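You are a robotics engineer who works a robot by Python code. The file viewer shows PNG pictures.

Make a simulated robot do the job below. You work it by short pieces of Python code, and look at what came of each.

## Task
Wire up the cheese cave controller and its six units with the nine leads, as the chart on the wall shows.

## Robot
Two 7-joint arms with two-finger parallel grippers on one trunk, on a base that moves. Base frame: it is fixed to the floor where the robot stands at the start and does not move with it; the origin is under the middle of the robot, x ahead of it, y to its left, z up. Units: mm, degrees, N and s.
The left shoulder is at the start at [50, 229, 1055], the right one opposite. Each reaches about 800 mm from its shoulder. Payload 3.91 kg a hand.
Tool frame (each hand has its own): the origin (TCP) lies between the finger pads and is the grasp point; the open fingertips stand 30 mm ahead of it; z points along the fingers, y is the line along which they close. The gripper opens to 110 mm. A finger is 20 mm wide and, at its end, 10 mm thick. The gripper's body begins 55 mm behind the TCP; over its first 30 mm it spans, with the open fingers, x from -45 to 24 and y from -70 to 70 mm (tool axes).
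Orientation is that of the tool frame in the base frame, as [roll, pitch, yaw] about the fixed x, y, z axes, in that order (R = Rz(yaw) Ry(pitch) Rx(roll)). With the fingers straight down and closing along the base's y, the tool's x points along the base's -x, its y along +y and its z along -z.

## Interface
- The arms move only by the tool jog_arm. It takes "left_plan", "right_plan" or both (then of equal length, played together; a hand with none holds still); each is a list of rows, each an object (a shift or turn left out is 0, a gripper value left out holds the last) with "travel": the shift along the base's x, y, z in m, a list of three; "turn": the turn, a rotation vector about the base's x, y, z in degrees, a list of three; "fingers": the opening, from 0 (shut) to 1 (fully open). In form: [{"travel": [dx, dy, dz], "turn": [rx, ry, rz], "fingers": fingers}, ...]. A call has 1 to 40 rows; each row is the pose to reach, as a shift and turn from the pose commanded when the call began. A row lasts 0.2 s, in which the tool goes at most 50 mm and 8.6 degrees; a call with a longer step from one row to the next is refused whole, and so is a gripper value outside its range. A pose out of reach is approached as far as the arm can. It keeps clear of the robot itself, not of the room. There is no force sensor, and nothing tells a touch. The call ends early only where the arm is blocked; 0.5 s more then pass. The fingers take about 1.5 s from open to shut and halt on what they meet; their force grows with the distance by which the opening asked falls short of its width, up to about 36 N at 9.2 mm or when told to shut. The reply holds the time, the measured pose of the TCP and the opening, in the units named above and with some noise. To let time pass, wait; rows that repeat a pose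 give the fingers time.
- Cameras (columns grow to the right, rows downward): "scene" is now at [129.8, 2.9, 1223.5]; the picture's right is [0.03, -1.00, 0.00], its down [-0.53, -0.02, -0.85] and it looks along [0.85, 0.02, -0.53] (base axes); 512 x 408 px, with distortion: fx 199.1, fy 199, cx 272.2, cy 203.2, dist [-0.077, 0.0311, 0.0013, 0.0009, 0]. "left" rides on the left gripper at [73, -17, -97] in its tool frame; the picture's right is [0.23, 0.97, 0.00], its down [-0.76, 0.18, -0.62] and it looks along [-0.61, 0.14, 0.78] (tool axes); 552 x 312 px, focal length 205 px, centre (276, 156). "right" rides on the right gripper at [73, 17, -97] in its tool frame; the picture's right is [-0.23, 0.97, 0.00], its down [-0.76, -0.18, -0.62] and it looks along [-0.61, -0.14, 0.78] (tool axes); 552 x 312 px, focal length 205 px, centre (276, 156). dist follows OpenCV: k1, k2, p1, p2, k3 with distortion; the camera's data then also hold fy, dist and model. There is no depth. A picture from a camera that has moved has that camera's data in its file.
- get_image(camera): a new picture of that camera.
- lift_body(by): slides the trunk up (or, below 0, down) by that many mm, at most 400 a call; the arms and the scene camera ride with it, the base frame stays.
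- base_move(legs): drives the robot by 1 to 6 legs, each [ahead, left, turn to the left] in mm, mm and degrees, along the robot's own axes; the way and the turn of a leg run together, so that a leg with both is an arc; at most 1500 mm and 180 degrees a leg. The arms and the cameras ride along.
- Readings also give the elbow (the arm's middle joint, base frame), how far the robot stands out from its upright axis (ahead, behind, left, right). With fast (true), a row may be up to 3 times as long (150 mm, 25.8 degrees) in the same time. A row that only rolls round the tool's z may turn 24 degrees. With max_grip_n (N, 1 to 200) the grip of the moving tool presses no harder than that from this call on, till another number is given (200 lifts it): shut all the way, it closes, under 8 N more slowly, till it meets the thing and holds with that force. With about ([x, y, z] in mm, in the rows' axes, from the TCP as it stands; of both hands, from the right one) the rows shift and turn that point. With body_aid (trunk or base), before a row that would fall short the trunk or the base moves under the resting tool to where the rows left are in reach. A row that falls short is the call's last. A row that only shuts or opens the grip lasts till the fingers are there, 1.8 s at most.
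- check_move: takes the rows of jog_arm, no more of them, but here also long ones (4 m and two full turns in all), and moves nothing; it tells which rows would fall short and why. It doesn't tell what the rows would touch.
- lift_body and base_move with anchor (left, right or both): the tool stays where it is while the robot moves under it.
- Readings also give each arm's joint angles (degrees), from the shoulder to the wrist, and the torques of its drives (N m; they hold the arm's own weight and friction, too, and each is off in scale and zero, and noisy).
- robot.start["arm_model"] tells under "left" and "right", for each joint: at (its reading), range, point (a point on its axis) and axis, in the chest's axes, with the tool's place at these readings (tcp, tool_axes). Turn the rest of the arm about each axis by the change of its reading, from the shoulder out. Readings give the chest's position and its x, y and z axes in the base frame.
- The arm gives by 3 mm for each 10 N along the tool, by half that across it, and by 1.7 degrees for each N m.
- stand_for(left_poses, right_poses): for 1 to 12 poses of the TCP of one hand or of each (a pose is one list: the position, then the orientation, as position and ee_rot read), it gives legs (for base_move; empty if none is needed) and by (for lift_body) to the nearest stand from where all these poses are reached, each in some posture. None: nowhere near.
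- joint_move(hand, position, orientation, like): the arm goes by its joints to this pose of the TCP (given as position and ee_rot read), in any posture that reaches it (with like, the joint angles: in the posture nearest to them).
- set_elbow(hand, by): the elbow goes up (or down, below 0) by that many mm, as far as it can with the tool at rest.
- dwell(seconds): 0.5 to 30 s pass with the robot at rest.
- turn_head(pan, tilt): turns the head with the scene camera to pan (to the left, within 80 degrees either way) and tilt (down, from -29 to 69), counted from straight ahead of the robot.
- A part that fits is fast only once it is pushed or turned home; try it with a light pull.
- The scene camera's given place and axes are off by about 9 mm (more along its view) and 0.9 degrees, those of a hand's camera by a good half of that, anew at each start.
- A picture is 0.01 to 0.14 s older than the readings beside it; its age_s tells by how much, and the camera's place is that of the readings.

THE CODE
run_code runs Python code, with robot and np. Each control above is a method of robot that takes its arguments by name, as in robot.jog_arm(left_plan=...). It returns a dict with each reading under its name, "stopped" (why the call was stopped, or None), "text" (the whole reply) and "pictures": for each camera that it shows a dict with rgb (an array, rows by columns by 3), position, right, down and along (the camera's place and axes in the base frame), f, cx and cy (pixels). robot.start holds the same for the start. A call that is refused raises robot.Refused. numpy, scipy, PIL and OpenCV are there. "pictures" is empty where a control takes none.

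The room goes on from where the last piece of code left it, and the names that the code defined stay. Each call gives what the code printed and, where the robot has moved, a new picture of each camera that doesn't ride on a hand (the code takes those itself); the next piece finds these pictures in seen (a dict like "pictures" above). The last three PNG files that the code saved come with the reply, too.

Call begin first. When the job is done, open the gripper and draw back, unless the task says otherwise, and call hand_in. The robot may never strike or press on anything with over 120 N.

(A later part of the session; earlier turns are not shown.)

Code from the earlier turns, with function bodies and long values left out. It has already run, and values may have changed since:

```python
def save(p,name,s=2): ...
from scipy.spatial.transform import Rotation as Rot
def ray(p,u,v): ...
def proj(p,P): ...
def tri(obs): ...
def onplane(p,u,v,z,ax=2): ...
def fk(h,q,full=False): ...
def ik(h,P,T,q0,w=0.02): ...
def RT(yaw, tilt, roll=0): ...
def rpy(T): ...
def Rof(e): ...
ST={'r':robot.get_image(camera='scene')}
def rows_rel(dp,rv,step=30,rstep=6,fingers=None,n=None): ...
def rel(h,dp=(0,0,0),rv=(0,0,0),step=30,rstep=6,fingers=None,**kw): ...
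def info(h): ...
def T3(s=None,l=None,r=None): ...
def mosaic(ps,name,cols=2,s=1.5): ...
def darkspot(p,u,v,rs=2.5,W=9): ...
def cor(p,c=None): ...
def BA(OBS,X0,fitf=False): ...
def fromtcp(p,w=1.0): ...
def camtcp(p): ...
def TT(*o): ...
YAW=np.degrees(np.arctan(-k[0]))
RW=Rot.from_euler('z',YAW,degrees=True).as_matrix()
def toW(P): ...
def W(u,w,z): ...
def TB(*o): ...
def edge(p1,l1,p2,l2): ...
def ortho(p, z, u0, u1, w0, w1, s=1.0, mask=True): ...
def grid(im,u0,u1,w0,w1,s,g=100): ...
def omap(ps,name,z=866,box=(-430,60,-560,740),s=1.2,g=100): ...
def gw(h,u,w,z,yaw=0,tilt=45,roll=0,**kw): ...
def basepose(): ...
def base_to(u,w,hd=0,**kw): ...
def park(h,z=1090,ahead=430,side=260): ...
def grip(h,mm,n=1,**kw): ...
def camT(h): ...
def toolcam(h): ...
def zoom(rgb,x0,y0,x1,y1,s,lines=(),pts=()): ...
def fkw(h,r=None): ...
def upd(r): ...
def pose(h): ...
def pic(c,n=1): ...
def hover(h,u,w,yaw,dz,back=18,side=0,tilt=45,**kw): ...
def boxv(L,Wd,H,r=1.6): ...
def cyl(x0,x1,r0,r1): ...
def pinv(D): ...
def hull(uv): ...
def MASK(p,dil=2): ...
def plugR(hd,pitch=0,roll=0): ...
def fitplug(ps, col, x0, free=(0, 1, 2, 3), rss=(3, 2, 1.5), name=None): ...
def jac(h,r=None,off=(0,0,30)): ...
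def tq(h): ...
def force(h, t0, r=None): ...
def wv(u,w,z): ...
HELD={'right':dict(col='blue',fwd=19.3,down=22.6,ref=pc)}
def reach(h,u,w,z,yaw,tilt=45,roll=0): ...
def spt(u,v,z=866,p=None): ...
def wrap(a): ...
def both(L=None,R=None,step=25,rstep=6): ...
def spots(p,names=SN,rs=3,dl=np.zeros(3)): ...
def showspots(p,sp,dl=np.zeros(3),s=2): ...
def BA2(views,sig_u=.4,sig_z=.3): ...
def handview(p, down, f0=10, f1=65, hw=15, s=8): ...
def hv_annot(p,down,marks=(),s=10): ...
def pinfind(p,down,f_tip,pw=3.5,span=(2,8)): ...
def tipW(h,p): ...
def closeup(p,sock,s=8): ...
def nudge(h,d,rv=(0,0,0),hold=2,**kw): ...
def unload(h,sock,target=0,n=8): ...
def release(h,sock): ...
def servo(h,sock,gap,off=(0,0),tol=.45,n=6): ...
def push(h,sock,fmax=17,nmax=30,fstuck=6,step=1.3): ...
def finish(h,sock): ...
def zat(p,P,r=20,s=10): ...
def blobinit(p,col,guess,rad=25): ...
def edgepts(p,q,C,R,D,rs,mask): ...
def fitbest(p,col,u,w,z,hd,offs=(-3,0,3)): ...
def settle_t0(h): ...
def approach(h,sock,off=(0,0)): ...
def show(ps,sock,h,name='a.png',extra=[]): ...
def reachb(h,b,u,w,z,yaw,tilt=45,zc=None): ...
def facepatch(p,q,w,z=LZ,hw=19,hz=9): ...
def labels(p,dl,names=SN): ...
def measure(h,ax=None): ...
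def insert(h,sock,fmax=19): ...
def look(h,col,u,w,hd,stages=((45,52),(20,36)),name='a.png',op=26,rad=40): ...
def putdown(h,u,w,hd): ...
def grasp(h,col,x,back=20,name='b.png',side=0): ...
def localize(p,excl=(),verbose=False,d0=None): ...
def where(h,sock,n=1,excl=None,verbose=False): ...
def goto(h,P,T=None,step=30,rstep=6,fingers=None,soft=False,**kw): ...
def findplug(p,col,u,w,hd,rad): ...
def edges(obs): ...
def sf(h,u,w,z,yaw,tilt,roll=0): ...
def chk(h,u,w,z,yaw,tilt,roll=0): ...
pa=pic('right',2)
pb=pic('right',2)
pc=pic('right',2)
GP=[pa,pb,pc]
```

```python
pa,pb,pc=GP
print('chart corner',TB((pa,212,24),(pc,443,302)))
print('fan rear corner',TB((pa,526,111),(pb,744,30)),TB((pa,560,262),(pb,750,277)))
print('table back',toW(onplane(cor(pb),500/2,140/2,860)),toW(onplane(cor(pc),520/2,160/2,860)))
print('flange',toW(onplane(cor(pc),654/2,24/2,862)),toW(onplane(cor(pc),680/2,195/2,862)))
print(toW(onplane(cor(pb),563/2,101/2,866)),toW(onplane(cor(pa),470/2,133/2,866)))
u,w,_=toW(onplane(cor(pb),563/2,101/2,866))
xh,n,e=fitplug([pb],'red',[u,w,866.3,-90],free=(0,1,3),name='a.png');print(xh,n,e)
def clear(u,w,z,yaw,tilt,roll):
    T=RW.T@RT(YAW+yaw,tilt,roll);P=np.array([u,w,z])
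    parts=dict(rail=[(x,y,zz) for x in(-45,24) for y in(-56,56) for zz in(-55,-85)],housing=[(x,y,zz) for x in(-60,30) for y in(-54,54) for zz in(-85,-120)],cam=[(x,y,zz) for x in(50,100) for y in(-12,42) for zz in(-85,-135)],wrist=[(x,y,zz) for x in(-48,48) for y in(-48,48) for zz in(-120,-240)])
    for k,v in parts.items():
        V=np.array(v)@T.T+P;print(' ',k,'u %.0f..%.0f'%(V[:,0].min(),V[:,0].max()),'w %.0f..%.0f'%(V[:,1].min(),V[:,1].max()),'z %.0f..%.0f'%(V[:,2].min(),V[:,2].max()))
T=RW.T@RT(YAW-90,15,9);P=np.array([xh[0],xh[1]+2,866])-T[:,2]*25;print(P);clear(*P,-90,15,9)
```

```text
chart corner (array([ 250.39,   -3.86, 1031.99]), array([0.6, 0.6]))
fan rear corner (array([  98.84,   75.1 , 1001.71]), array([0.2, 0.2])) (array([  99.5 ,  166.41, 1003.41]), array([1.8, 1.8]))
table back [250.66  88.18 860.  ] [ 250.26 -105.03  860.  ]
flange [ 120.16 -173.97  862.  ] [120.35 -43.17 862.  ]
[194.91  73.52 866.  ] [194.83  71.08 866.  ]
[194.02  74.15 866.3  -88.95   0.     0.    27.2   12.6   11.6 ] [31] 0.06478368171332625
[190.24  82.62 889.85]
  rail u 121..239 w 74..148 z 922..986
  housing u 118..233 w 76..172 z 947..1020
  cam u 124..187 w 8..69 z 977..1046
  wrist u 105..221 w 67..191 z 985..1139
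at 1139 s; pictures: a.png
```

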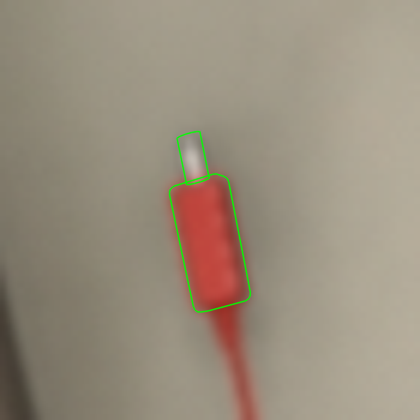

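```python
TL,RL=10,10
Tg=RW.T@RT(YAW-89,TL,RL)
def gapP(x,dz): return np.array([x[0],x[1]+2,866+dz])-Tg[:,2]*28
clear(*gapP(xh,0),-89,TL,RL)
grip('right',24)
gw('right',170,90,1100,-89,TL,RL,step=20)
P=gapP(xh,0);print(P)
gw('right',P[0],P[1]+8,1040,-89,TL,RL,step=15)
for z in (1010,985,965,950,935):
    t0=tq('right');gw('right',P[0],P[1]+8,z,-89,TL,RL,step=10);F=force('right',t0);print(toW(pose('right')[0]),F,ST['r']['right_joint angles'])
    if np.linalg.norm(F)>6: break
p=pic('right',2);save(p,'a.png')
xh2,n,e=fitplug([p],'red',xh[:4],free=(0,1,3),name='b.png');print(xh2,n,e,toW(ST['r']['right_elbow']))
```

```text
rail u 119..235 w 66..141 z 929..989
  housing u 115..228 w 65..161 z 956..1024
  cam u 123..186 w -4..55 z 977..1043
  wrist u 99..216 w 53..170 z 993..1142
[189.15  80.92 893.16]
[ 189.55   89.7  1009.1 ] [-0.09  0.21 -0.6 ] [-38.4, 107.0, 12.6, 42.4, -73.6, 76.4, 110.4]
[189.19  89.72 985.51] [-0.42  0.05  1.75] [-41.4, 106.2, 12.6, 43.7, -72.9, 73.2, 111.0]
[189.06  87.76 964.43] [-0.11  0.57  0.11] [-44.1, 105.2, 12.8, 44.4, -71.8, 70.0, 112.0]
[188.63  88.61 950.48] [-0.29  0.26  0.75] [-49.1, 105.8, 14.2, 43.3, -68.9, 68.4, 111.4]
[190.05  89.15 935.63] [-0.68  0.93  1.45] [-54.7, 106.7, 15.5, 42.0, -65.9, 66.1, 111.0]
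[194.3   74.73 866.3  -88.87   0.     0.    27.2   12.6   11.6 ] [49] 0.07298897054164541 [-126.16   54.54 1198.5 ]
at 1148 s; pictures: scene, a.png, b.png
```

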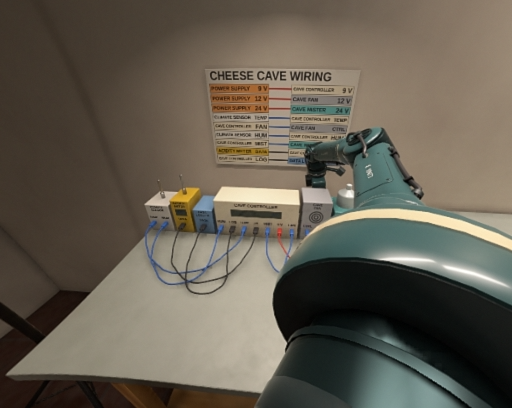

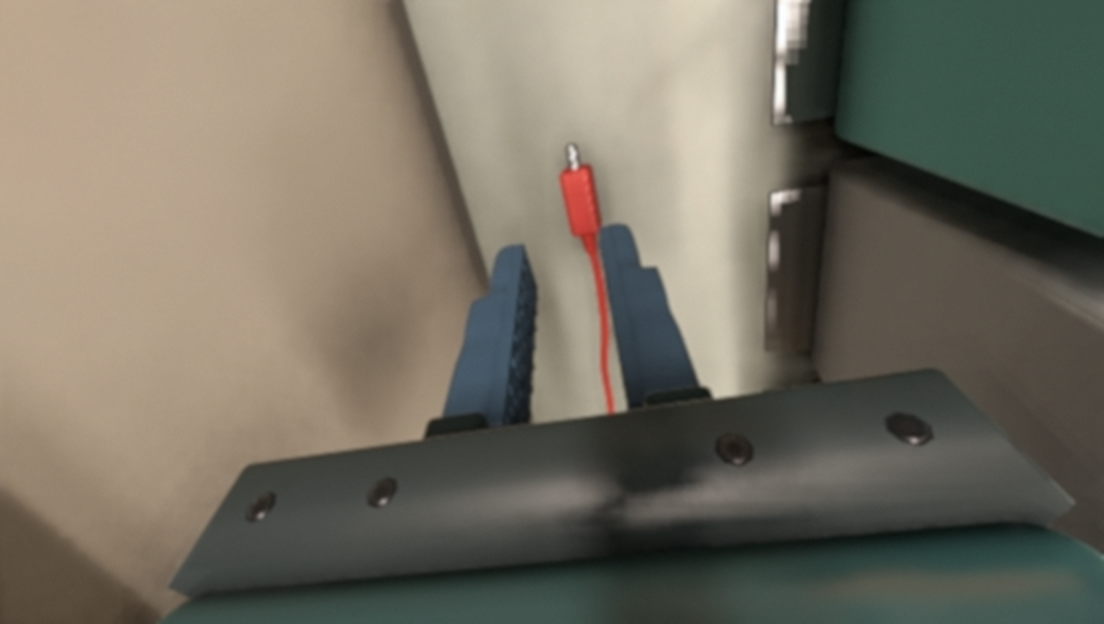

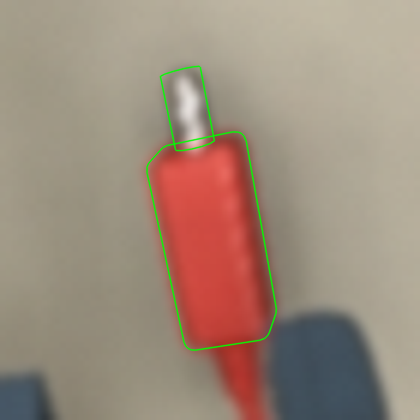

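```python
P=gapP(xh2,0)
for z in (922,910,902):
    t0=tq('right');gw('right',P[0],P[1],z,-89,TL,RL,step=8);F=force('right',t0);print(toW(pose('right')[0]),F,ST['r']['right_joint angles'])
    assert np.linalg.norm(F)<6
upd(robot.dwell(seconds=.5));t0=tq('right')
for k in range(11):
    nudge('right',[0,0,-1],hold=1);F=force('right',t0);print(toW(pose('right')[0]),F)
    if F[2]>2: break
nudge('right',[0,0,1.2]);pa=pic('right',2)
grip('right',0);print(ST['r']['right_opening']);pb=pic('right',2)
nudge('right',[0,0,20]);pc=pic('right',2);print(ST['r']['right_opening'])
mosaic([zoom(p['rgb'],245,80,325,170,5) for p in (pa,pb,pc)],'a.png',3,1)
```

```text
[189.82  82.71 922.52] [ 0.01  0.13 -0.2 ] [-57.2, 105.9, 16.2, 41.5, -64.3, 64.2, 110.0]
[190.54  80.22 908.79] [-0.35  0.36  0.13] [-62.3, 106.4, 17.7, 40.0, -61.2, 62.3, 108.4]
[188.44  82.69 901.72] [ 0.83  0.1  -0.97] [-62.1, 106.2, 17.0, 41.7, -61.8, 60.8, 110.3]
[188.54  82.72 901.78] [-0.01 -0.17 -0.05]
[188.68  82.05 900.46] [ 0.17 -0.24 -0.76]
[188.55  82.11 899.06] [-0.19 -0.37  0.3 ]
[188.28  81.58 897.64] [-0.16 -0.2  -0.57]
[188.4   82.58 896.83] [-0.25 -0.13 -0.47]
[188.13  81.79 895.48] [-0.33 -0.06 -0.02]
[187.59  82.3  894.89] [-0.25 -0.47  0.98]
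[187.39  81.9  894.52] [ 0.02 -0.73  2.55]
11.8
11.8
at 1157 s; pictures: scene, a.png
```

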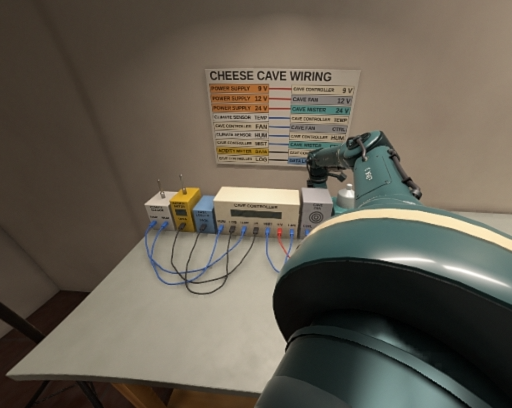

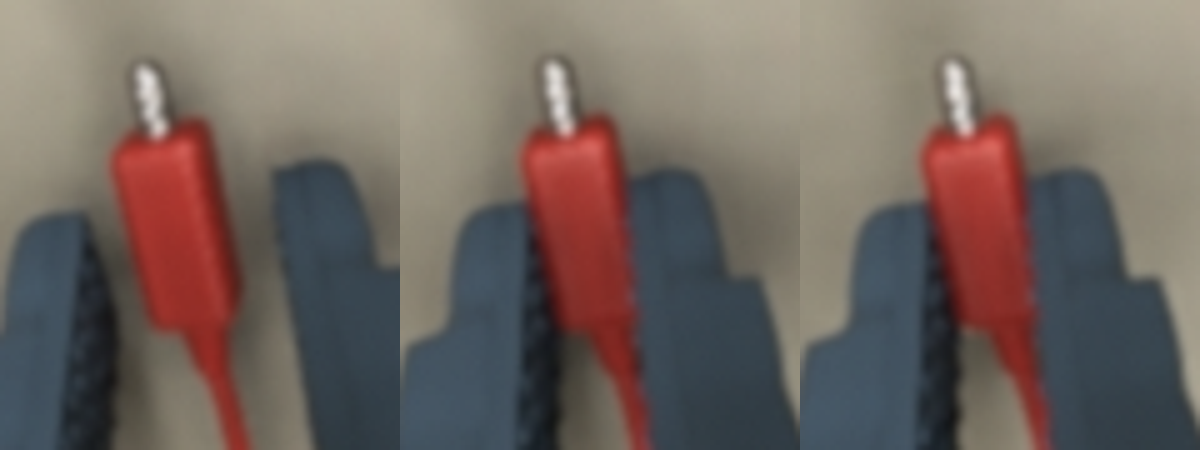

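```python
HELD['right']=dict(col='red',fwd=6)
gw('right',187,82,1000,-89,TL,RL,step=15)
gw('right',182,70,1105,-89,TL,RL,step=15)
gw('right',180,20,1105,-89,TL,30,step=15);info('right')
base_to(-692,180,60,anchor='right');print(toW(pose('right')[0]));info('right')
t0=tq('right')
base_to(-692,-120,60);print(toW(pose('right')[0]),force('right',t0))
save(pic('right'),'a.png')
```

```text
right [1261.3, 31.0, 1105.0] [-149.6, -8.6, -90.3] open 11.8 q [32.9, 111.6, -41.1, 67.0, -93.2, 68.7, 119.7]
base [-690.36  179.31 1159.     60.02]
[ 181.57   19.53 1103.15]
right [1262.0, 31.7, 1104.2] [-149.5, -8.6, -90.4] open 11.8 q [8.1, 102.2, -8.5, 51.5, -100.4, 72.6, 113.9]
base [-696.22 -119.82 1158.5    60.3 ]
[ 176.55 -275.38 1103.49] [-0.4   0.24  0.2 ]
at 1167 s; pictures: scene, a.png
```

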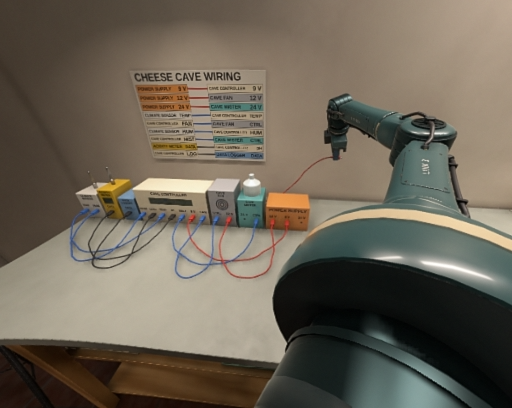

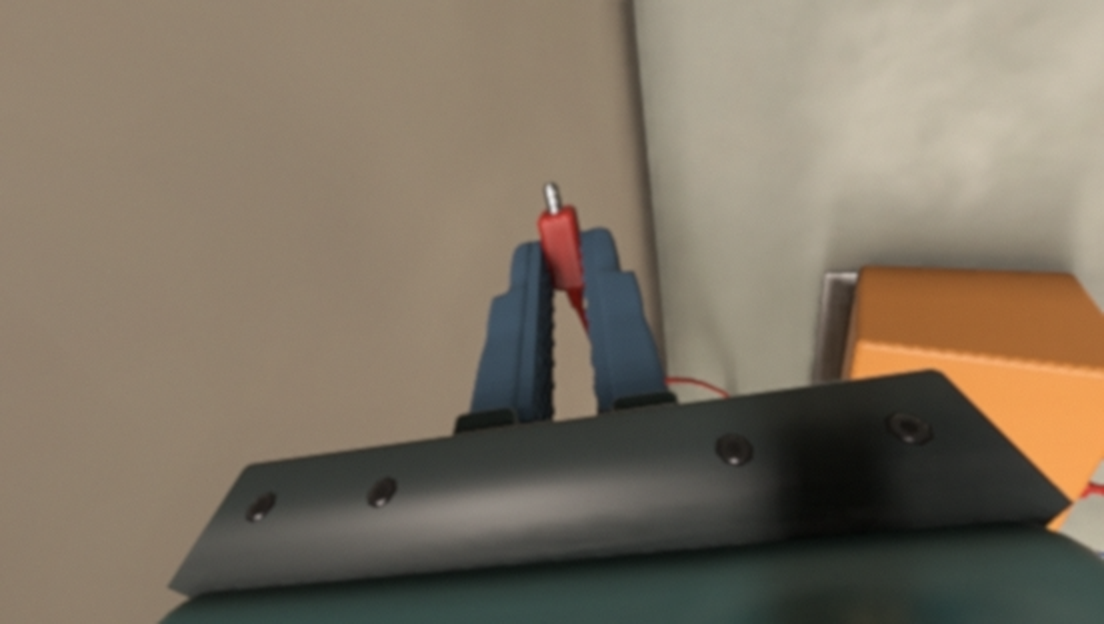

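```python
base_to(-695,-350,60);print(force('right',t0))
base_to(-695,-590,60);print(toW(pose('right')[0]),force('right',t0))
```

```text
base [-698.23 -347.65 1158.9    59.94]
[ 0.05  0.21 -0.24]
base [-690.33 -591.45 1159.4    59.93]
[ 181.51 -752.88 1104.51] [ 0.26  0.09 -0.48]
at 1171 s; pictures: scene
```

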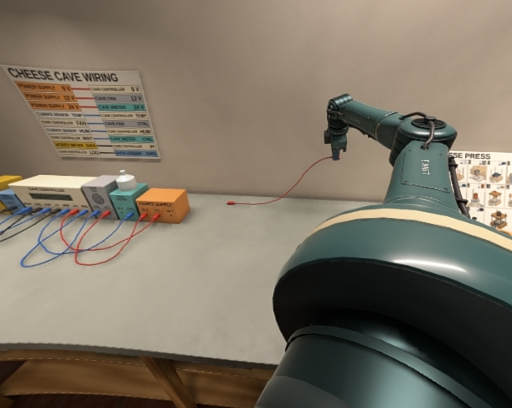

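```python
gw('right',20,-640,1230,-89,TL,20,step=20);info('right')
p,t=pose('left');C=np.array(ST['r']['chest axes']).T
rel('left',C@np.array([-30,160,0]));info('left')
base_to(-700,-560,30,anchor='right');info('right')
upd(robot.turn_head(pan=-25,tilt=30))
gw('right',-150,-560,1260,-89,25,5,step=20);info('right')
```

```text
right [1141.9, -638.4, 1229.2] [-159.6, -9.4, -89.0] open 11.8 q [14.5, 119.5, -2.8, 80.4, -84.9, 100.0, 135.5]
left [257.7, -83.9, 1098.7] [-179.9, -45.1, 64.2] open 21.9 q [137.6, 98.7, -117.6, 129.5, -107.4, 71.3, 34.4]
base [-699.26 -560.12 1158.9    30.38]
right [1142.1, -633.4, 1230.8] [-159.7, -9.3, -88.6] open 11.8 q [-45.0, 147.1, 43.6, 51.0, -70.8, 89.9, 125.4]
Traceback (most recent call last):
  File "code103", line 7, in <module>
    gw('right',-150,-560,1260,-89,25,5,step=20);info('right')
    ~~^^^^^^^^^^^^^^^^^^^^^^^^^^^^^^^^^^^^^^^^^
  File "code23", line 31, in gw
    def gw(h,u,w,z,yaw=0,tilt=45,roll=0,**kw): return goto(h,W(u,w,z),RT(YAW+yaw,tilt,roll),**kw)
                                                      ~~~~^^^^^^^^^^^^^^^^^^^^^^^^^^^^^^^^^^^^^^^
  File "code76", line 10, in goto
    else: raise Exception(msg)
          ^^^^^^^^^^^^^^^^^^^^
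Exception: goto off by [ 57.98 -28.68 -11.05] ['right hand out of reach, approached as far as the arm can: row 7 (row 7: joint 2, 6 at its end (1 is at the shoulder); short by 10.0 mm and 1.0 degrees)']
at 1183 s; pictures: scene
```

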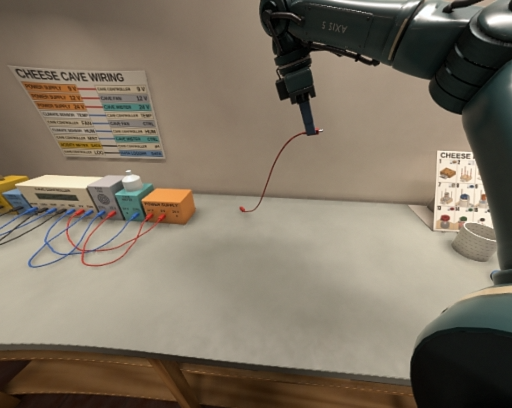

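```python
info('right');print(toW(pose('right')[0]),toW(ST['r']['right_elbow']))
r=upd(robot.lift_body(by=100,anchor='right'));info('right');print(toW(pose('right')[0]),toW(ST['r']['right_elbow']))
r=upd(robot.set_elbow(hand='right',by=-120));info('right');print(toW(pose('right')[0]),toW(ST['r']['right_elbow']));print(r['text'][:300])
```

```text
right [1026.3, -593.5, 1249.7] [-169.0, -19.1, -88.4] open 11.8 q [-46.4, 146.7, 64.1, 66.1, -78.5, 114.8, 142.2]
[ -92.02 -588.68 1248.95] [-287.88 -763.62 1339.1 ]
right [1027.5, -593.8, 1248.0] [-168.9, -19.1, -88.4] open 11.8 q [-53.1, 139.9, 62.5, 80.6, -81.1, 105.4, 152.0]
[ -92.26 -589.02 1248.97] [-269.62 -793.14 1396.6 ]
right [1027.1, -593.6, 1248.9] [-169.0, -19.1, -88.4] open 11.8 q [-64.2, 137.1, 80.4, 80.6, -91.2, 114.3, 152.7]
[ -91.7  -588.67 1247.79] [-251.91 -793.57 1361.3 ]
t: 1186.8
left_position: [542.8, -39.5, 1197.5]
left_ee_rot: [180.0, -45.1, 34.7]
left_opening: 21.9
left_joint angles: [137.9, 98.7, -118.3, 129.6, -107.7, 71.2, 34.6]
left_joint torques: [2.49, -8.49, 6.57, -0.74, -0.46, -0.77, -0.14]
left_elbow: [150.5, -137.4, 1234.1]
right_position: [1027.1, -5
at 1187 s; pictures: scene
```

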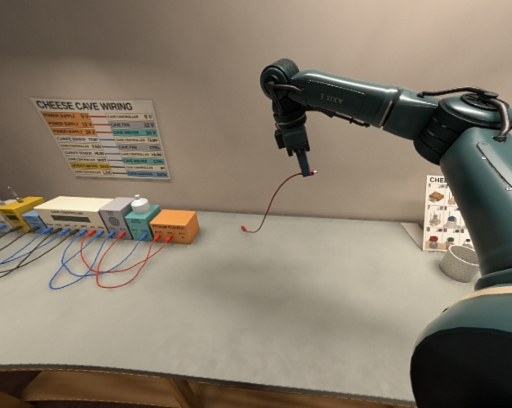

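```python
r=ST['r'];C=np.array(r['chest axes']).T;Pg=W(-150,-560,1260);Tn=RT(YAW-75,30,5)
q,e=ik('right',C.T@(Pg-r['chest position']),C.T@Tn,np.array([115,45,-110,85,-90,105,145]));print(q,e)
r=upd(robot.joint_move(hand='right',position=[float(x) for x in Pg],orientation=[float(x) for x in rpy(Tn)],like=[float(x) for x in q]));info('right');print(toW(pose('right')[0]))
```

```text
[ 135.64   30.1  -127.81   87.75  -71.36  105.83  147.02] 0.0008379887714745794
Traceback (most recent call last):
  File "code105", line 4, in <module>
    r=upd(robot.joint_move(hand='right',position=[float(x) for x in Pg],orientation=[float(x) for x in rpy(Tn)],like=[float(x) for x in q]));info('right');print(toW(pose('right')[0]))
          ~~~~~~~~~~~~~~~~^^^^^^^^^^^^^^^^^^^^^^^^^^^^^^^^^^^^^^^^^^^^^^^^^^^^^^^^^^^^^^^^^^^^^^^^^^^^^^^^^^^^^^^^^^^^^^^^^^^^^^^^^^^^^^^^^
Refused: it found no way there; nothing moved
at 1187 s; pictures: scene
```

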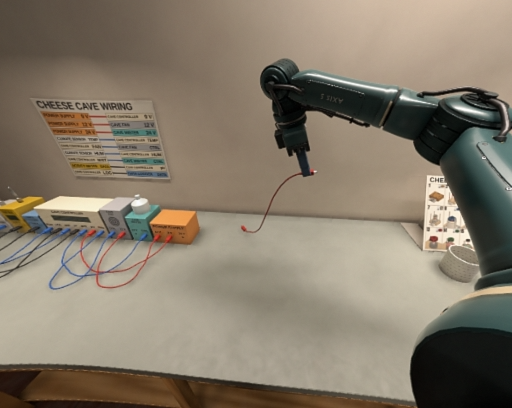

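```python
def chkpath(h,pts):
    p0,t0=pose(h);p,t=p0,t0;rows=[]
    for g in pts:
        P=W(*g[:3]);T=RT(YAW+g[3],g[4],g[5]);rv=Rot.from_matrix(T@t.T).as_rotvec()
        n=int(np.ceil(max(np.linalg.norm(P-p)/45,np.degrees(np.linalg.norm(rv))/8)))
        for i in range(1,n+1):
            Ti=Rot.from_rotvec(rv*i/n).as_matrix()@t
            rows.append({'travel':list((p+(P-p)*i/n-p0)/1000),'turn':list(Rot.from_matrix(Ti@t0.T).as_rotvec(degrees=True))})
        p,t=P,T
    print(len(rows),robot.check_move(**{h+'_plan':rows})['text'])
print(spt(244,229))
chkpath('right',[(-180,-560,1230,-70,25,10)])
chkpath('right',[(-180,-560,1230,-70,25,10),(-200,-760,1100,-80,20,5),(-170,-950,895,-90,10,0)])
chkpath('right',[(-120,-780,1100,-89,15,5),(-170,-950,895,-90,10,0)])
```

```text
[ 118.72 -373.16  866.  ]
3 every row is in reach
16 every row is in reach
13 every row is in reach
at 1187 s; pictures: scene
```

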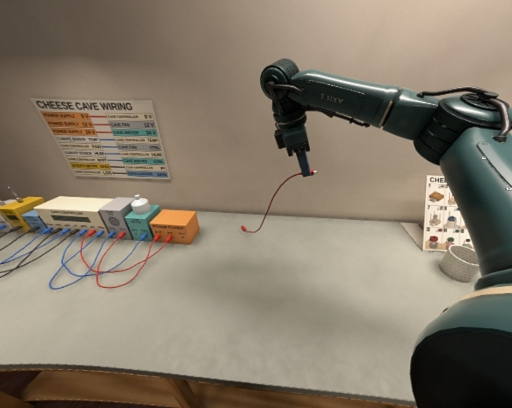

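```python
gw('right',-180,-560,1230,-70,25,10,step=20);info('right')
base_to(-880,-500,30);print(toW(pose('right')[0]))
S=pic('scene',2);omap([S],'a.png',box=(-430,260,-1200,0),s=1.1)
```

```text
right [937.0, -570.4, 1232.4] [-168.8, -25.0, -70.9] open 11.8 q [-49.1, 140.8, 63.0, 102.9, -79.5, 104.0, 155.6]
base [-879.04 -505.36 1259.6    30.04]
[-359.87 -507.71 1231.18]
at 1190 s; pictures: scene, a.png
```

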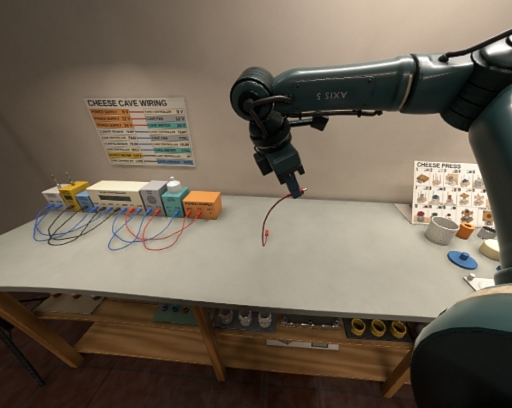

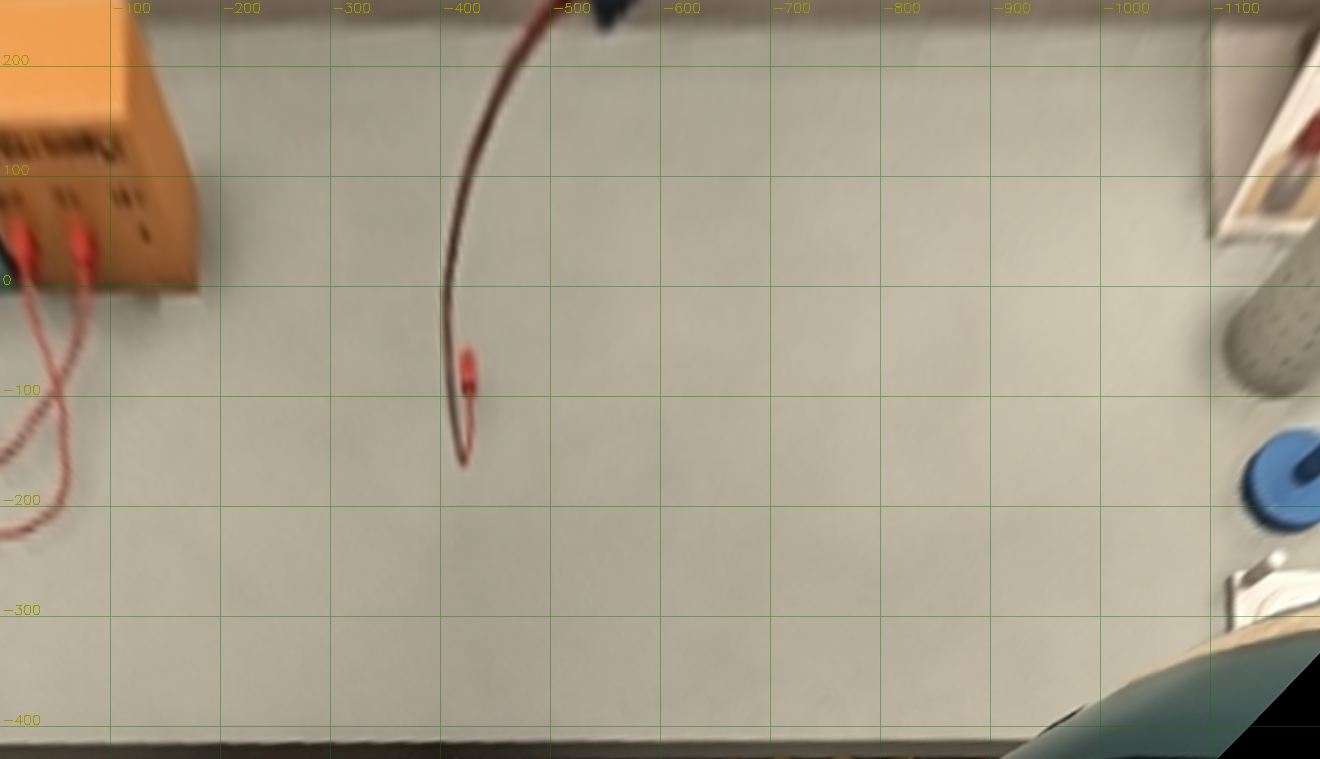

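```python
gw('right',-300,-740,1110,-85,15,3,step=20);info('right')
base_to(-780,-560,30,anchor='right')
gw('right',-230,-880,980,-95,10,0,step=20);info('right')
gw('right',-215,-945,915,-95,10,0,step=15);info('right')
gw('right',-215,-945,900,-95,10,0,step=8)
upd(robot.dwell(seconds=.5));t0=tq('right')
for k in range(10):
    nudge('right',[0,0,-1],hold=1);F=force('right',t0)
    if F[2]>1.8: break
print(toW(pose('right')[0]),F)
grip('right',26);rel('right',[0,0,40],step=12);HELD['right']=None
save(pic('right'),'b.png')
gw('right',-260,-900,1120,-70,25,0);info('right')
S=pic('scene',2);omap([S],'a.png',box=(-430,260,-1200,0),s=1.1)
```

```text
right [829.0, -758.5, 1110.8] [-176.6, -15.2, -82.4] open 11.8 q [-38.3, 101.4, 37.9, 103.5, -94.5, 95.8, 135.7]
base [-780.29 -559.56 1260.6    29.96]
right [908.1, -892.2, 978.2] [-179.9, -9.8, -91.4] open 11.8 q [-41.6, 81.5, 30.3, 100.5, -106.0, 86.2, 132.2]
right [927.5, -956.9, 917.0] [-179.9, -9.9, -91.5] open 11.8 q [-47.5, 85.4, 22.1, 85.7, -100.7, 69.4, 122.0]
[-213.42 -944.24  896.54] [-0.55  0.05  3.19]
right [876.6, -914.4, 1121.8] [-179.4, -25.0, -66.7] open 25.7 q [-48.7, 75.0, 63.4, 118.7, -117.4, 115.4, 106.7]
at 1209 s; pictures: scene, b.png, a.png
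```

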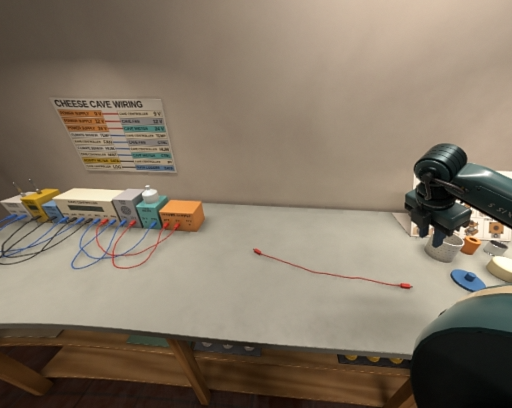

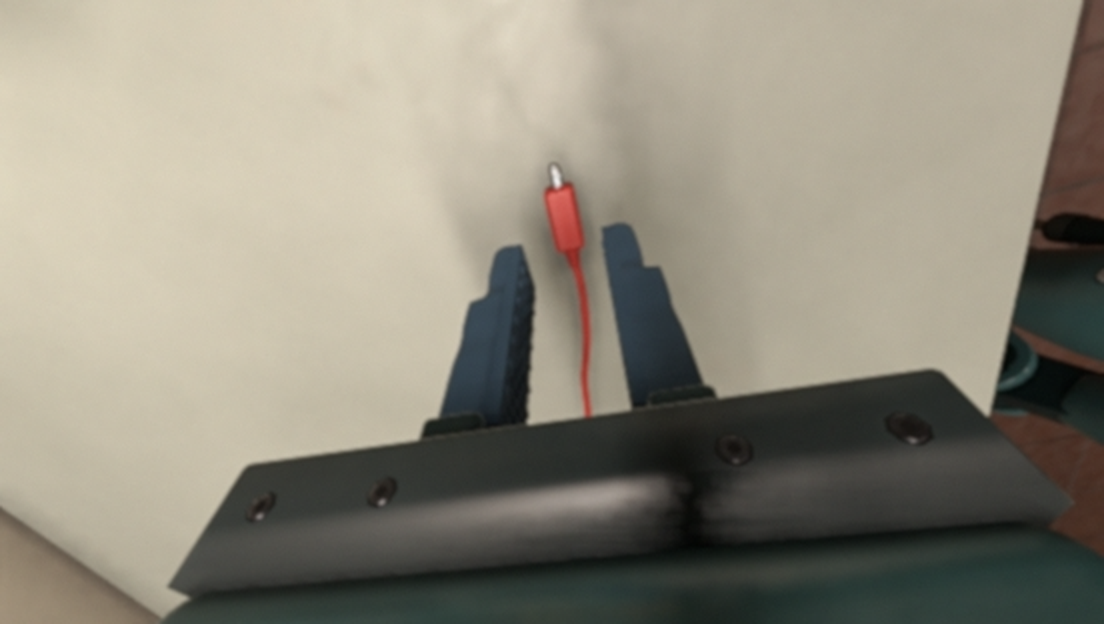

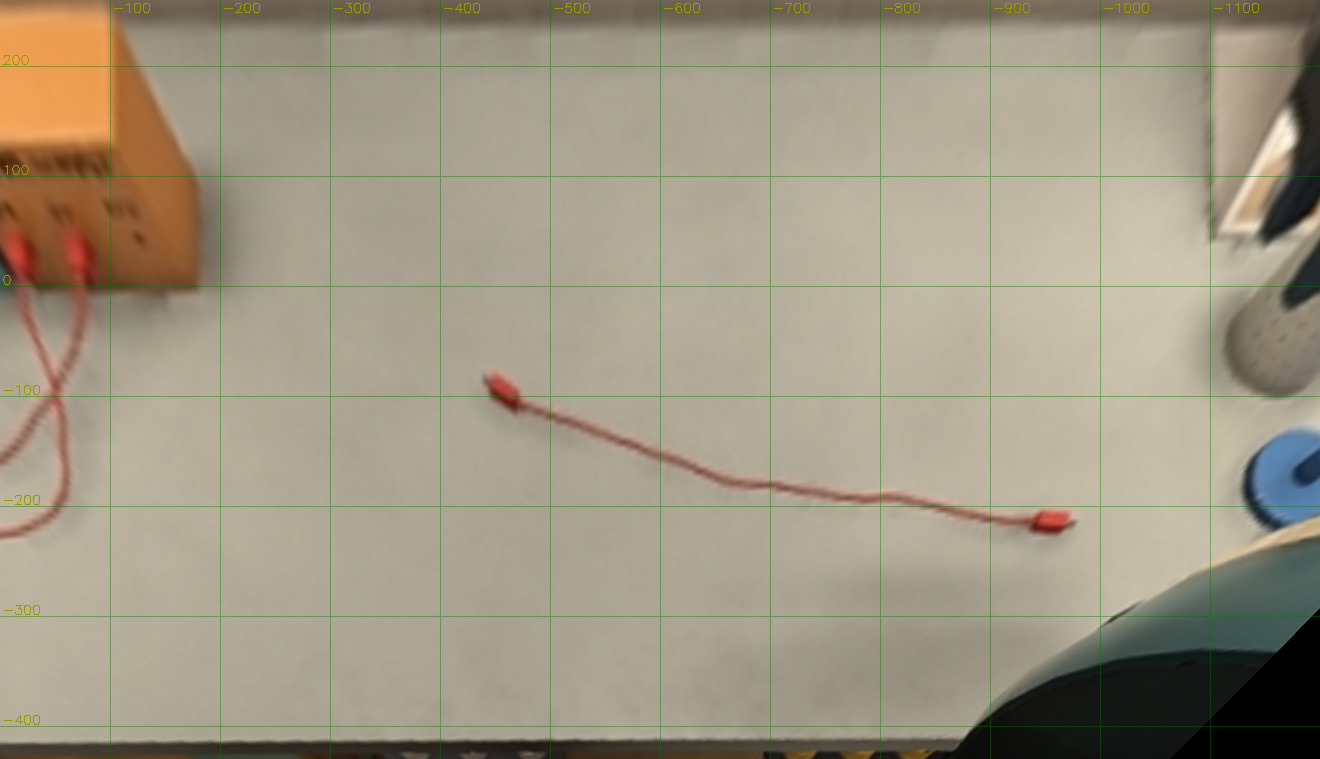

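```python
base_to(-1050,-620,20)
r=ST['r'];C=np.array(r['chest axes']).T;cp=np.array(r['chest position'])
for qn in ([111,88,-96,118,-117,100,100],[100,80,-95,110,-110,80,80],[120,60,-110,120,-113,70,70]):
    P,T=fk('right',qn);P=C@P+cp;T=C@T;print(qn,toW(P))
    try:
        upd(robot.joint_move(hand='right',position=[float(x) for x in P],orientation=[float(x) for x in rpy(T)],like=[float(x) for x in qn]));break
    except robot.Refused as ex: print(ex)
info('right');print(toW(pose('right')[0]))
```

```text
base [-1047.57  -619.87  1256.7     20.18]
[111, 88, -96, 118, -117, 100, 100] [-504.01 -948.8  1178.19]
right [639.2, -979.1, 1178.3] [-168.2, -32.1, -55.9] open 25.7 q [61.7, 87.7, -46.7, 118.2, -118.4, 100.8, 99.5]
[-504.37 -947.9  1177.44]
at 1217 s; pictures: scene
```

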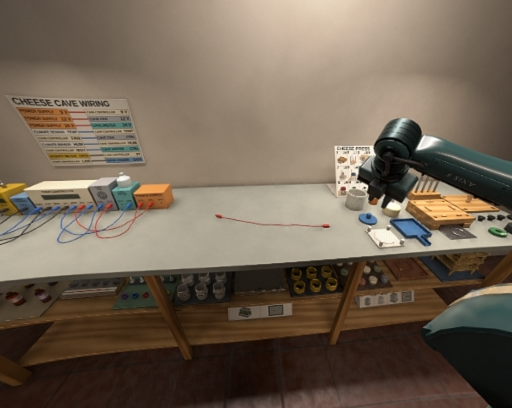

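```python
r=ST['r'];C=np.array(r['chest axes']).T;cp=np.array(r['chest position'])
qn=[115,55,-108,118,-113,72,70];P,T=fk('right',qn);P=C@P+cp;T=C@T;print(toW(P))
upd(robot.joint_move(hand='right',position=[float(x) for x in P],orientation=[float(x) for x in rpy(T)],like=[float(x) for x in qn]));info('right')
base_to(-1000,-700,0)
upd(robot.turn_head(pan=0,tilt=35))
both((-530,-450,1190),(-530,-950,1190));info('left');info('right')
upd(robot.lift_body(by=float(1155-ST['r']['chest position'][2])));print(basepose())
base_to(-740,-720);info('left');info('right')
```

```text
[-487.17 -661.21 1173.67]
right [636.9, -690.3, 1173.0] [177.3, -38.4, 22.2] open 25.7 q [111.0, 55.4, -104.0, 118.2, -114.6, 74.0, 69.8]
base [-1000.73  -700.91  1266.7     -0.23]
left [581.8, -482.7, 1188.2] [-180.0, -45.1, 3.7] open 21.9 q [128.3, 65.0, -120.5, 130.6, -118.0, 65.4, 72.9]
right [614.9, -981.8, 1189.5] [179.6, -44.9, 3.6] open 25.7 q [112.3, 66.3, -102.2, 130.0, -119.3, 71.8, 69.3]
[-1000.76  -701.41  1154.2     -0.24]
base [-733.09 -719.79 1155.7    -0.24]
left [849.9, -482.7, 1077.7] [-180.0, -45.1, 3.6] open 21.9 q [128.9, 65.0, -121.2, 130.7, -118.0, 65.1, 72.9]
right [882.3, -982.9, 1077.5] [179.7, -44.9, 3.7] open 25.7 q [113.0, 66.2, -103.0, 130.0, -119.4, 71.5, 69.6]
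at 1229 s; pictures: scene
```

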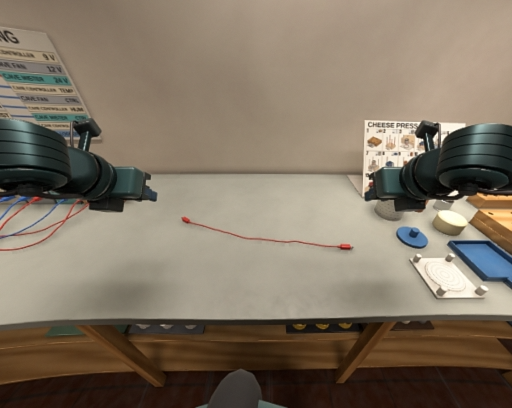

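```python
hover('right',-214,-954,-93,130,50)
xr=look('right','red',-214,-954,-93);info('right')
grasp('right','red',xr,name='a.png')
gw('right',-205,-920,935,-45,step=15)
hover('left',-96,-457,52,130,50)
xl=look('left','red',-96,-457,52,name='c.png');info('left')
```

```text
[-215.85 -955.47  866.3   -95.29] [45] 0.2
[-215.77 -955.61  866.3   -95.02] [55] 0.16
right [928.5, -929.6, 910.0] [-179.6, -44.9, -92.1] open 25.7 q [97.8, 9.3, -126.5, 70.2, -91.0, 99.8, 152.1]
touch at 889.0 F [-0.09  0.07  2.08] steps 4
plug from TCP (fwd,left,up) [ 19.11   0.01 -22.54] hd -0.1
opening 11.9 F [0.12 0.03 0.29] z 889.4
[ -96.14 -457.98  866.3    55.66] [46] 0.11
[ -96.83 -458.53  866.3    56.09] [55] 0.09
left [997.4, -493.8, 910.0] [179.5, -44.9, 59.3] open 26.0 q [96.0, 19.2, -122.4, 73.7, -118.5, 80.4, 119.3]
at 1247 s; pictures: scene, a.png, c.png
```

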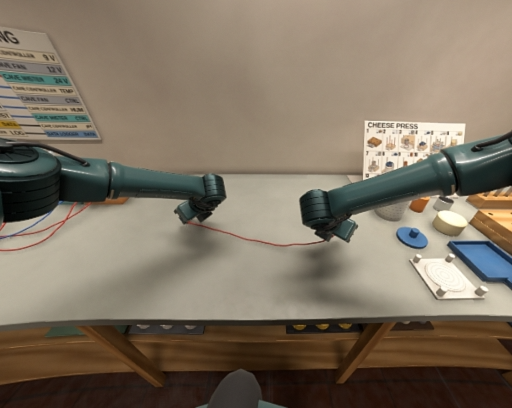

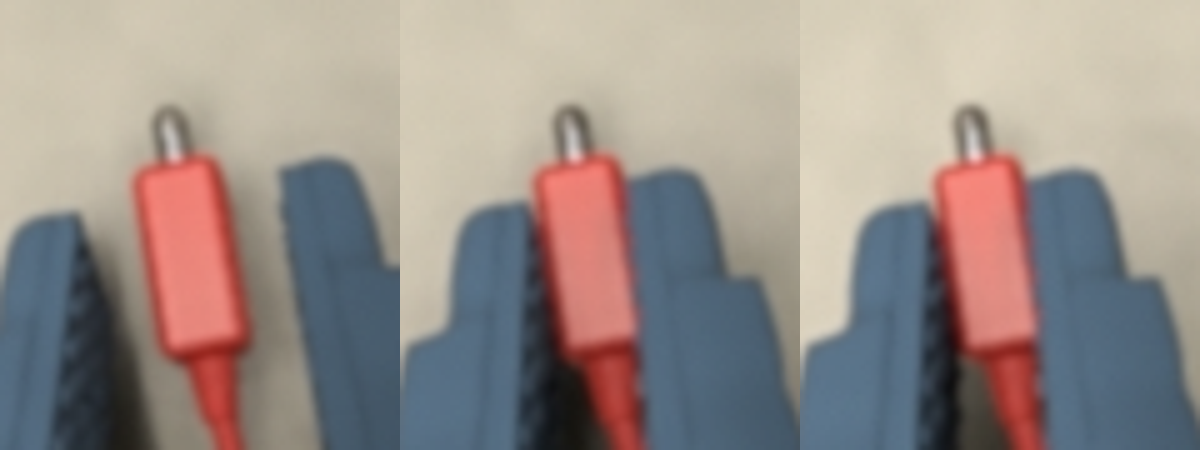

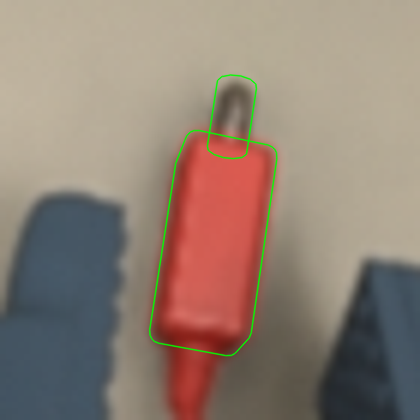

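```python
grasp('left','red',xl)
both((-160,-520,1000,30),(-190,-880,1000,-15))
both((-250,-580,1120),(-250,-860,1120))
base_to(-705,-50)
both((-140,55,1020),(-140,-165,1020))
both((-93,45,950),(-93,-156,950))
for h in('left','right'): HELD[h]['down']=max(HELD[h]['down'],22.0)
mosaic([measure('left'),measure('right')],'a.png',2,1.0)
for h,s in(('left','m24'),('right','p24')): print(where(h,s,verbose=True)[0])
```

```text
touch at 888.7 F [0.48 0.16 1.77] steps 5
plug from TCP (fwd,left,up) [ 19.5   -1.18 -22.2 ] hd 0.4
opening 11.7 F [ 0.16 -0.7   0.53] z 888.5
base [-707.44  -49.06 1154.9    -0.06]
left fwd 19.5 tip [ 42.81   0.25 -23.2 ] width 5.375
right fwd 19.1 tip [ 42.56  -0.19 -23.26] width 5.5
loc ['m24', 'p24'] ['m24', 'mC', 'p12', 'p24'] shift [-0.4  -0.71 -0.59] sd [0.13 0.09 0.12]
[-53.04  -0.61  27.35]
loc ['m24', 'p24'] ['p9', 'p24'] shift [ 0.25 -0.15  0.67] sd [0.11 0.1  0.13]
[-51.15   0.13  28.39]
at 1267 s; pictures: scene, b.png, a.png
```

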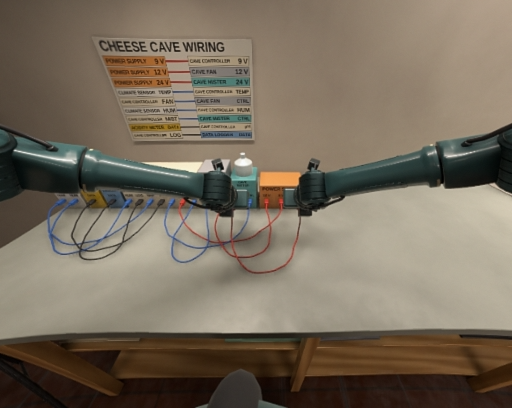

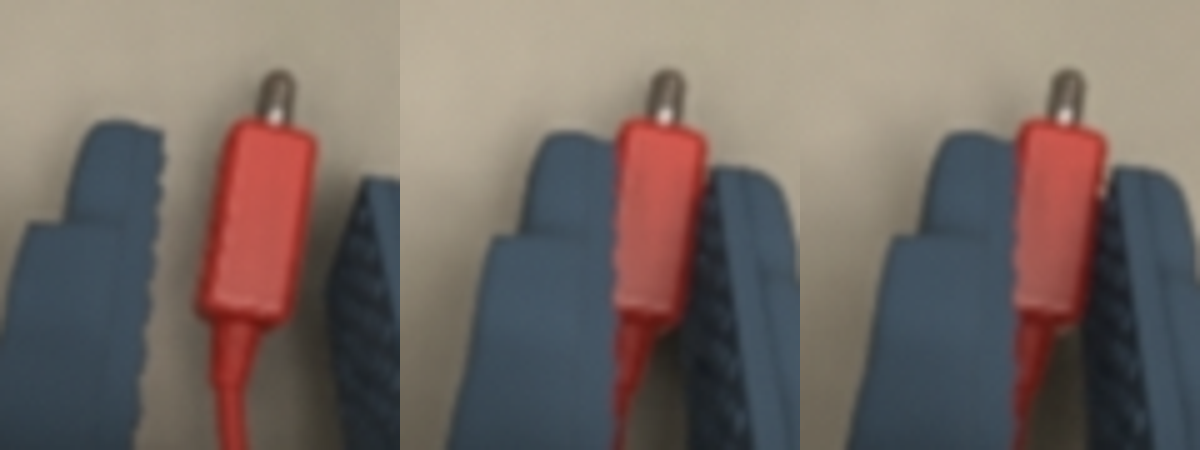

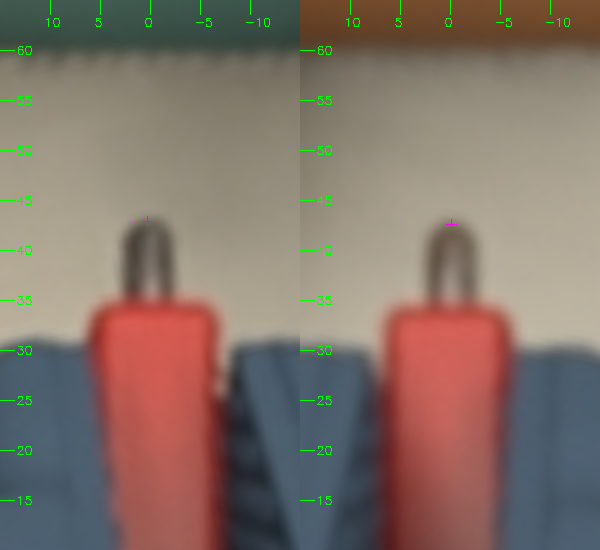

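```python
ok=insert('left','m24',20)
if ok:
    gw('left',-80,60,1020);gw('left',-140,170,1040)
    ok=insert('right','p24',20)
if ok: gw('right',-70,-160,1010);both((-220,200,1080),(-220,-290,1080))
```

```text
servo m24 err [-0.23  0.64 -0.3 ] moves 3
servo m24 err [0.42 0.27 0.13] moves 2
no landmarks seen
no landmarks seen
no landmarks seen
no landmarks seen
no landmarks seen
no landmarks seen
[[ -1.5   0.1   0.5  -0.3   0.3   0.3]
 [ -0.5   0.1  -0.9   0.1  -0.    0.1]
 [  0.5   0.   -0.6   0.    0.1  -0. ]
 [  1.1   0.   -0.5  -2.3   0.3   0.8]
 [  1.9   0.   -0.5  -3.7   0.3   0.9]
 [  2.2  -0.1  -0.1  -4.7   0.5  -0.2]
 [  3.1   0.1  -1.   -6.1   0.7   0.1]
 [  3.6  -0.2  -0.1  -8.2   1.1   0.6]
 [  4.5  -0.1  -0.2  -7.4   0.8  -0.4]
 [  4.6  -0.1  -0.3 -12.3   1.7   1.4]
 [  5.   -0.2   0.4 -14.8   0.3   1.4]
 [  7.5   0.   -0.6 -14.    1.8   1.8]
 [  8.6  -0.4   0.5 -13.2   0.6   1.5]
 [  8.9   0.1  -0.8 -14.3   2.1   1.4]
 [  9.8   0.1   0.4 -15.8   0.9   1. ]
 [  9.8   0.6   0.4 -19.1   1.5   2.3]
 [ 10.   -0.5   0.7 -23.8   2.5   2.6]]
no landmarks seen
target 0 F [ 2.85  1.86 -0.15] e [ 9.52 -0.13  0.05]
no landmarks seen
target 2.5 F [2.29 0.97 0.34] e [9.89 0.01 0.12]
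target 0 F [-0.5  -0.16 -0.18] e [ 9.48 -0.13  0.16]
m24 seated
servo p24 err [-0.23  0.15 -0.48] moves 2
no landmarks seen
servo p24 err [ 0.02  0.18 -0.07] moves 1
no landmarks seen
no landmarks seen
no landmarks seen
no landmarks seen
no landmarks seen
no landmarks seen
no landmarks seen
no landmarks seen
no landmarks seen
no landmarks seen
no landmarks seen
no landmarks seen
no landmarks seen
no landmarks seen
no landmarks seen
no landmarks seen
no landmarks seen
no landmarks seen
[[ -1.9   0.7   0.    0.4  -0.1   0.1]
 [  0.2  -0.4   0.   -0.    0.8  -0.7]
 [  0.1   0.6  -0.4  -2.1   1.9   0.3]
 [  1.    1.    0.1  -2.5   1.1   0.4]
 [  1.9   0.4  -0.3  -3.8   1.3   0.6]
 [  2.3   0.9  -0.4  -5.3   1.3   0.7]
 [  4.5  -0.3  -1.   -6.6   1.3   1.1]
 [  5.3  -0.1   0.1  -7.2   0.3   0.9]
 [  5.7  -0.2  -0.6  -9.    0.1   1.1]
 [  5.8  -0.7  -0.6  -9.8  -0.1   1.1]
 [  6.2  -0.3  -1.2 -12.3  -0.3  -0.3]
 [  9.3  -0.5  -0.3 -11.5  -0.1   0.4]
 [ 10.2  -0.   -0.5 -10.5   0.3  -0.2]
 [ 10.2   0.9  -0.7 -10.9  -0.   -0.4]
 [ 10.5   0.4  -0.4 -12.3  -0.2  -0.2]
 [ 10.5   1.2  -1.  -14.2  -0.5  -0.4]
 [ 10.1   1.3  -1.6 -17.3  -1.1   1.7]
 [ 11.1  -0.4  -1.6 -20.8  -1.3  -0.2]]
no landmarks seen
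target 0 F [-0.5   0.57 -0.04] e [10.25  0.68 -2.03]
no landmarks seen
target 2.5 F [2.12 0.33 0.43] e [10.54  0.76 -1.79]
no landmarks seen
target 0 F [-0.66 -0.04 -0.67] e [10.94  0.34 -1.29]
p24 seated
right off by [-3.43 -1.67  1.74] ["left joints allow a turn about the tool's z of: [250.0, -100.0]", "right joints allow a turn about the tool's z of: [100.0, -250.0]"]
at 1326 s; pictures: scene, left.png, right.png
```

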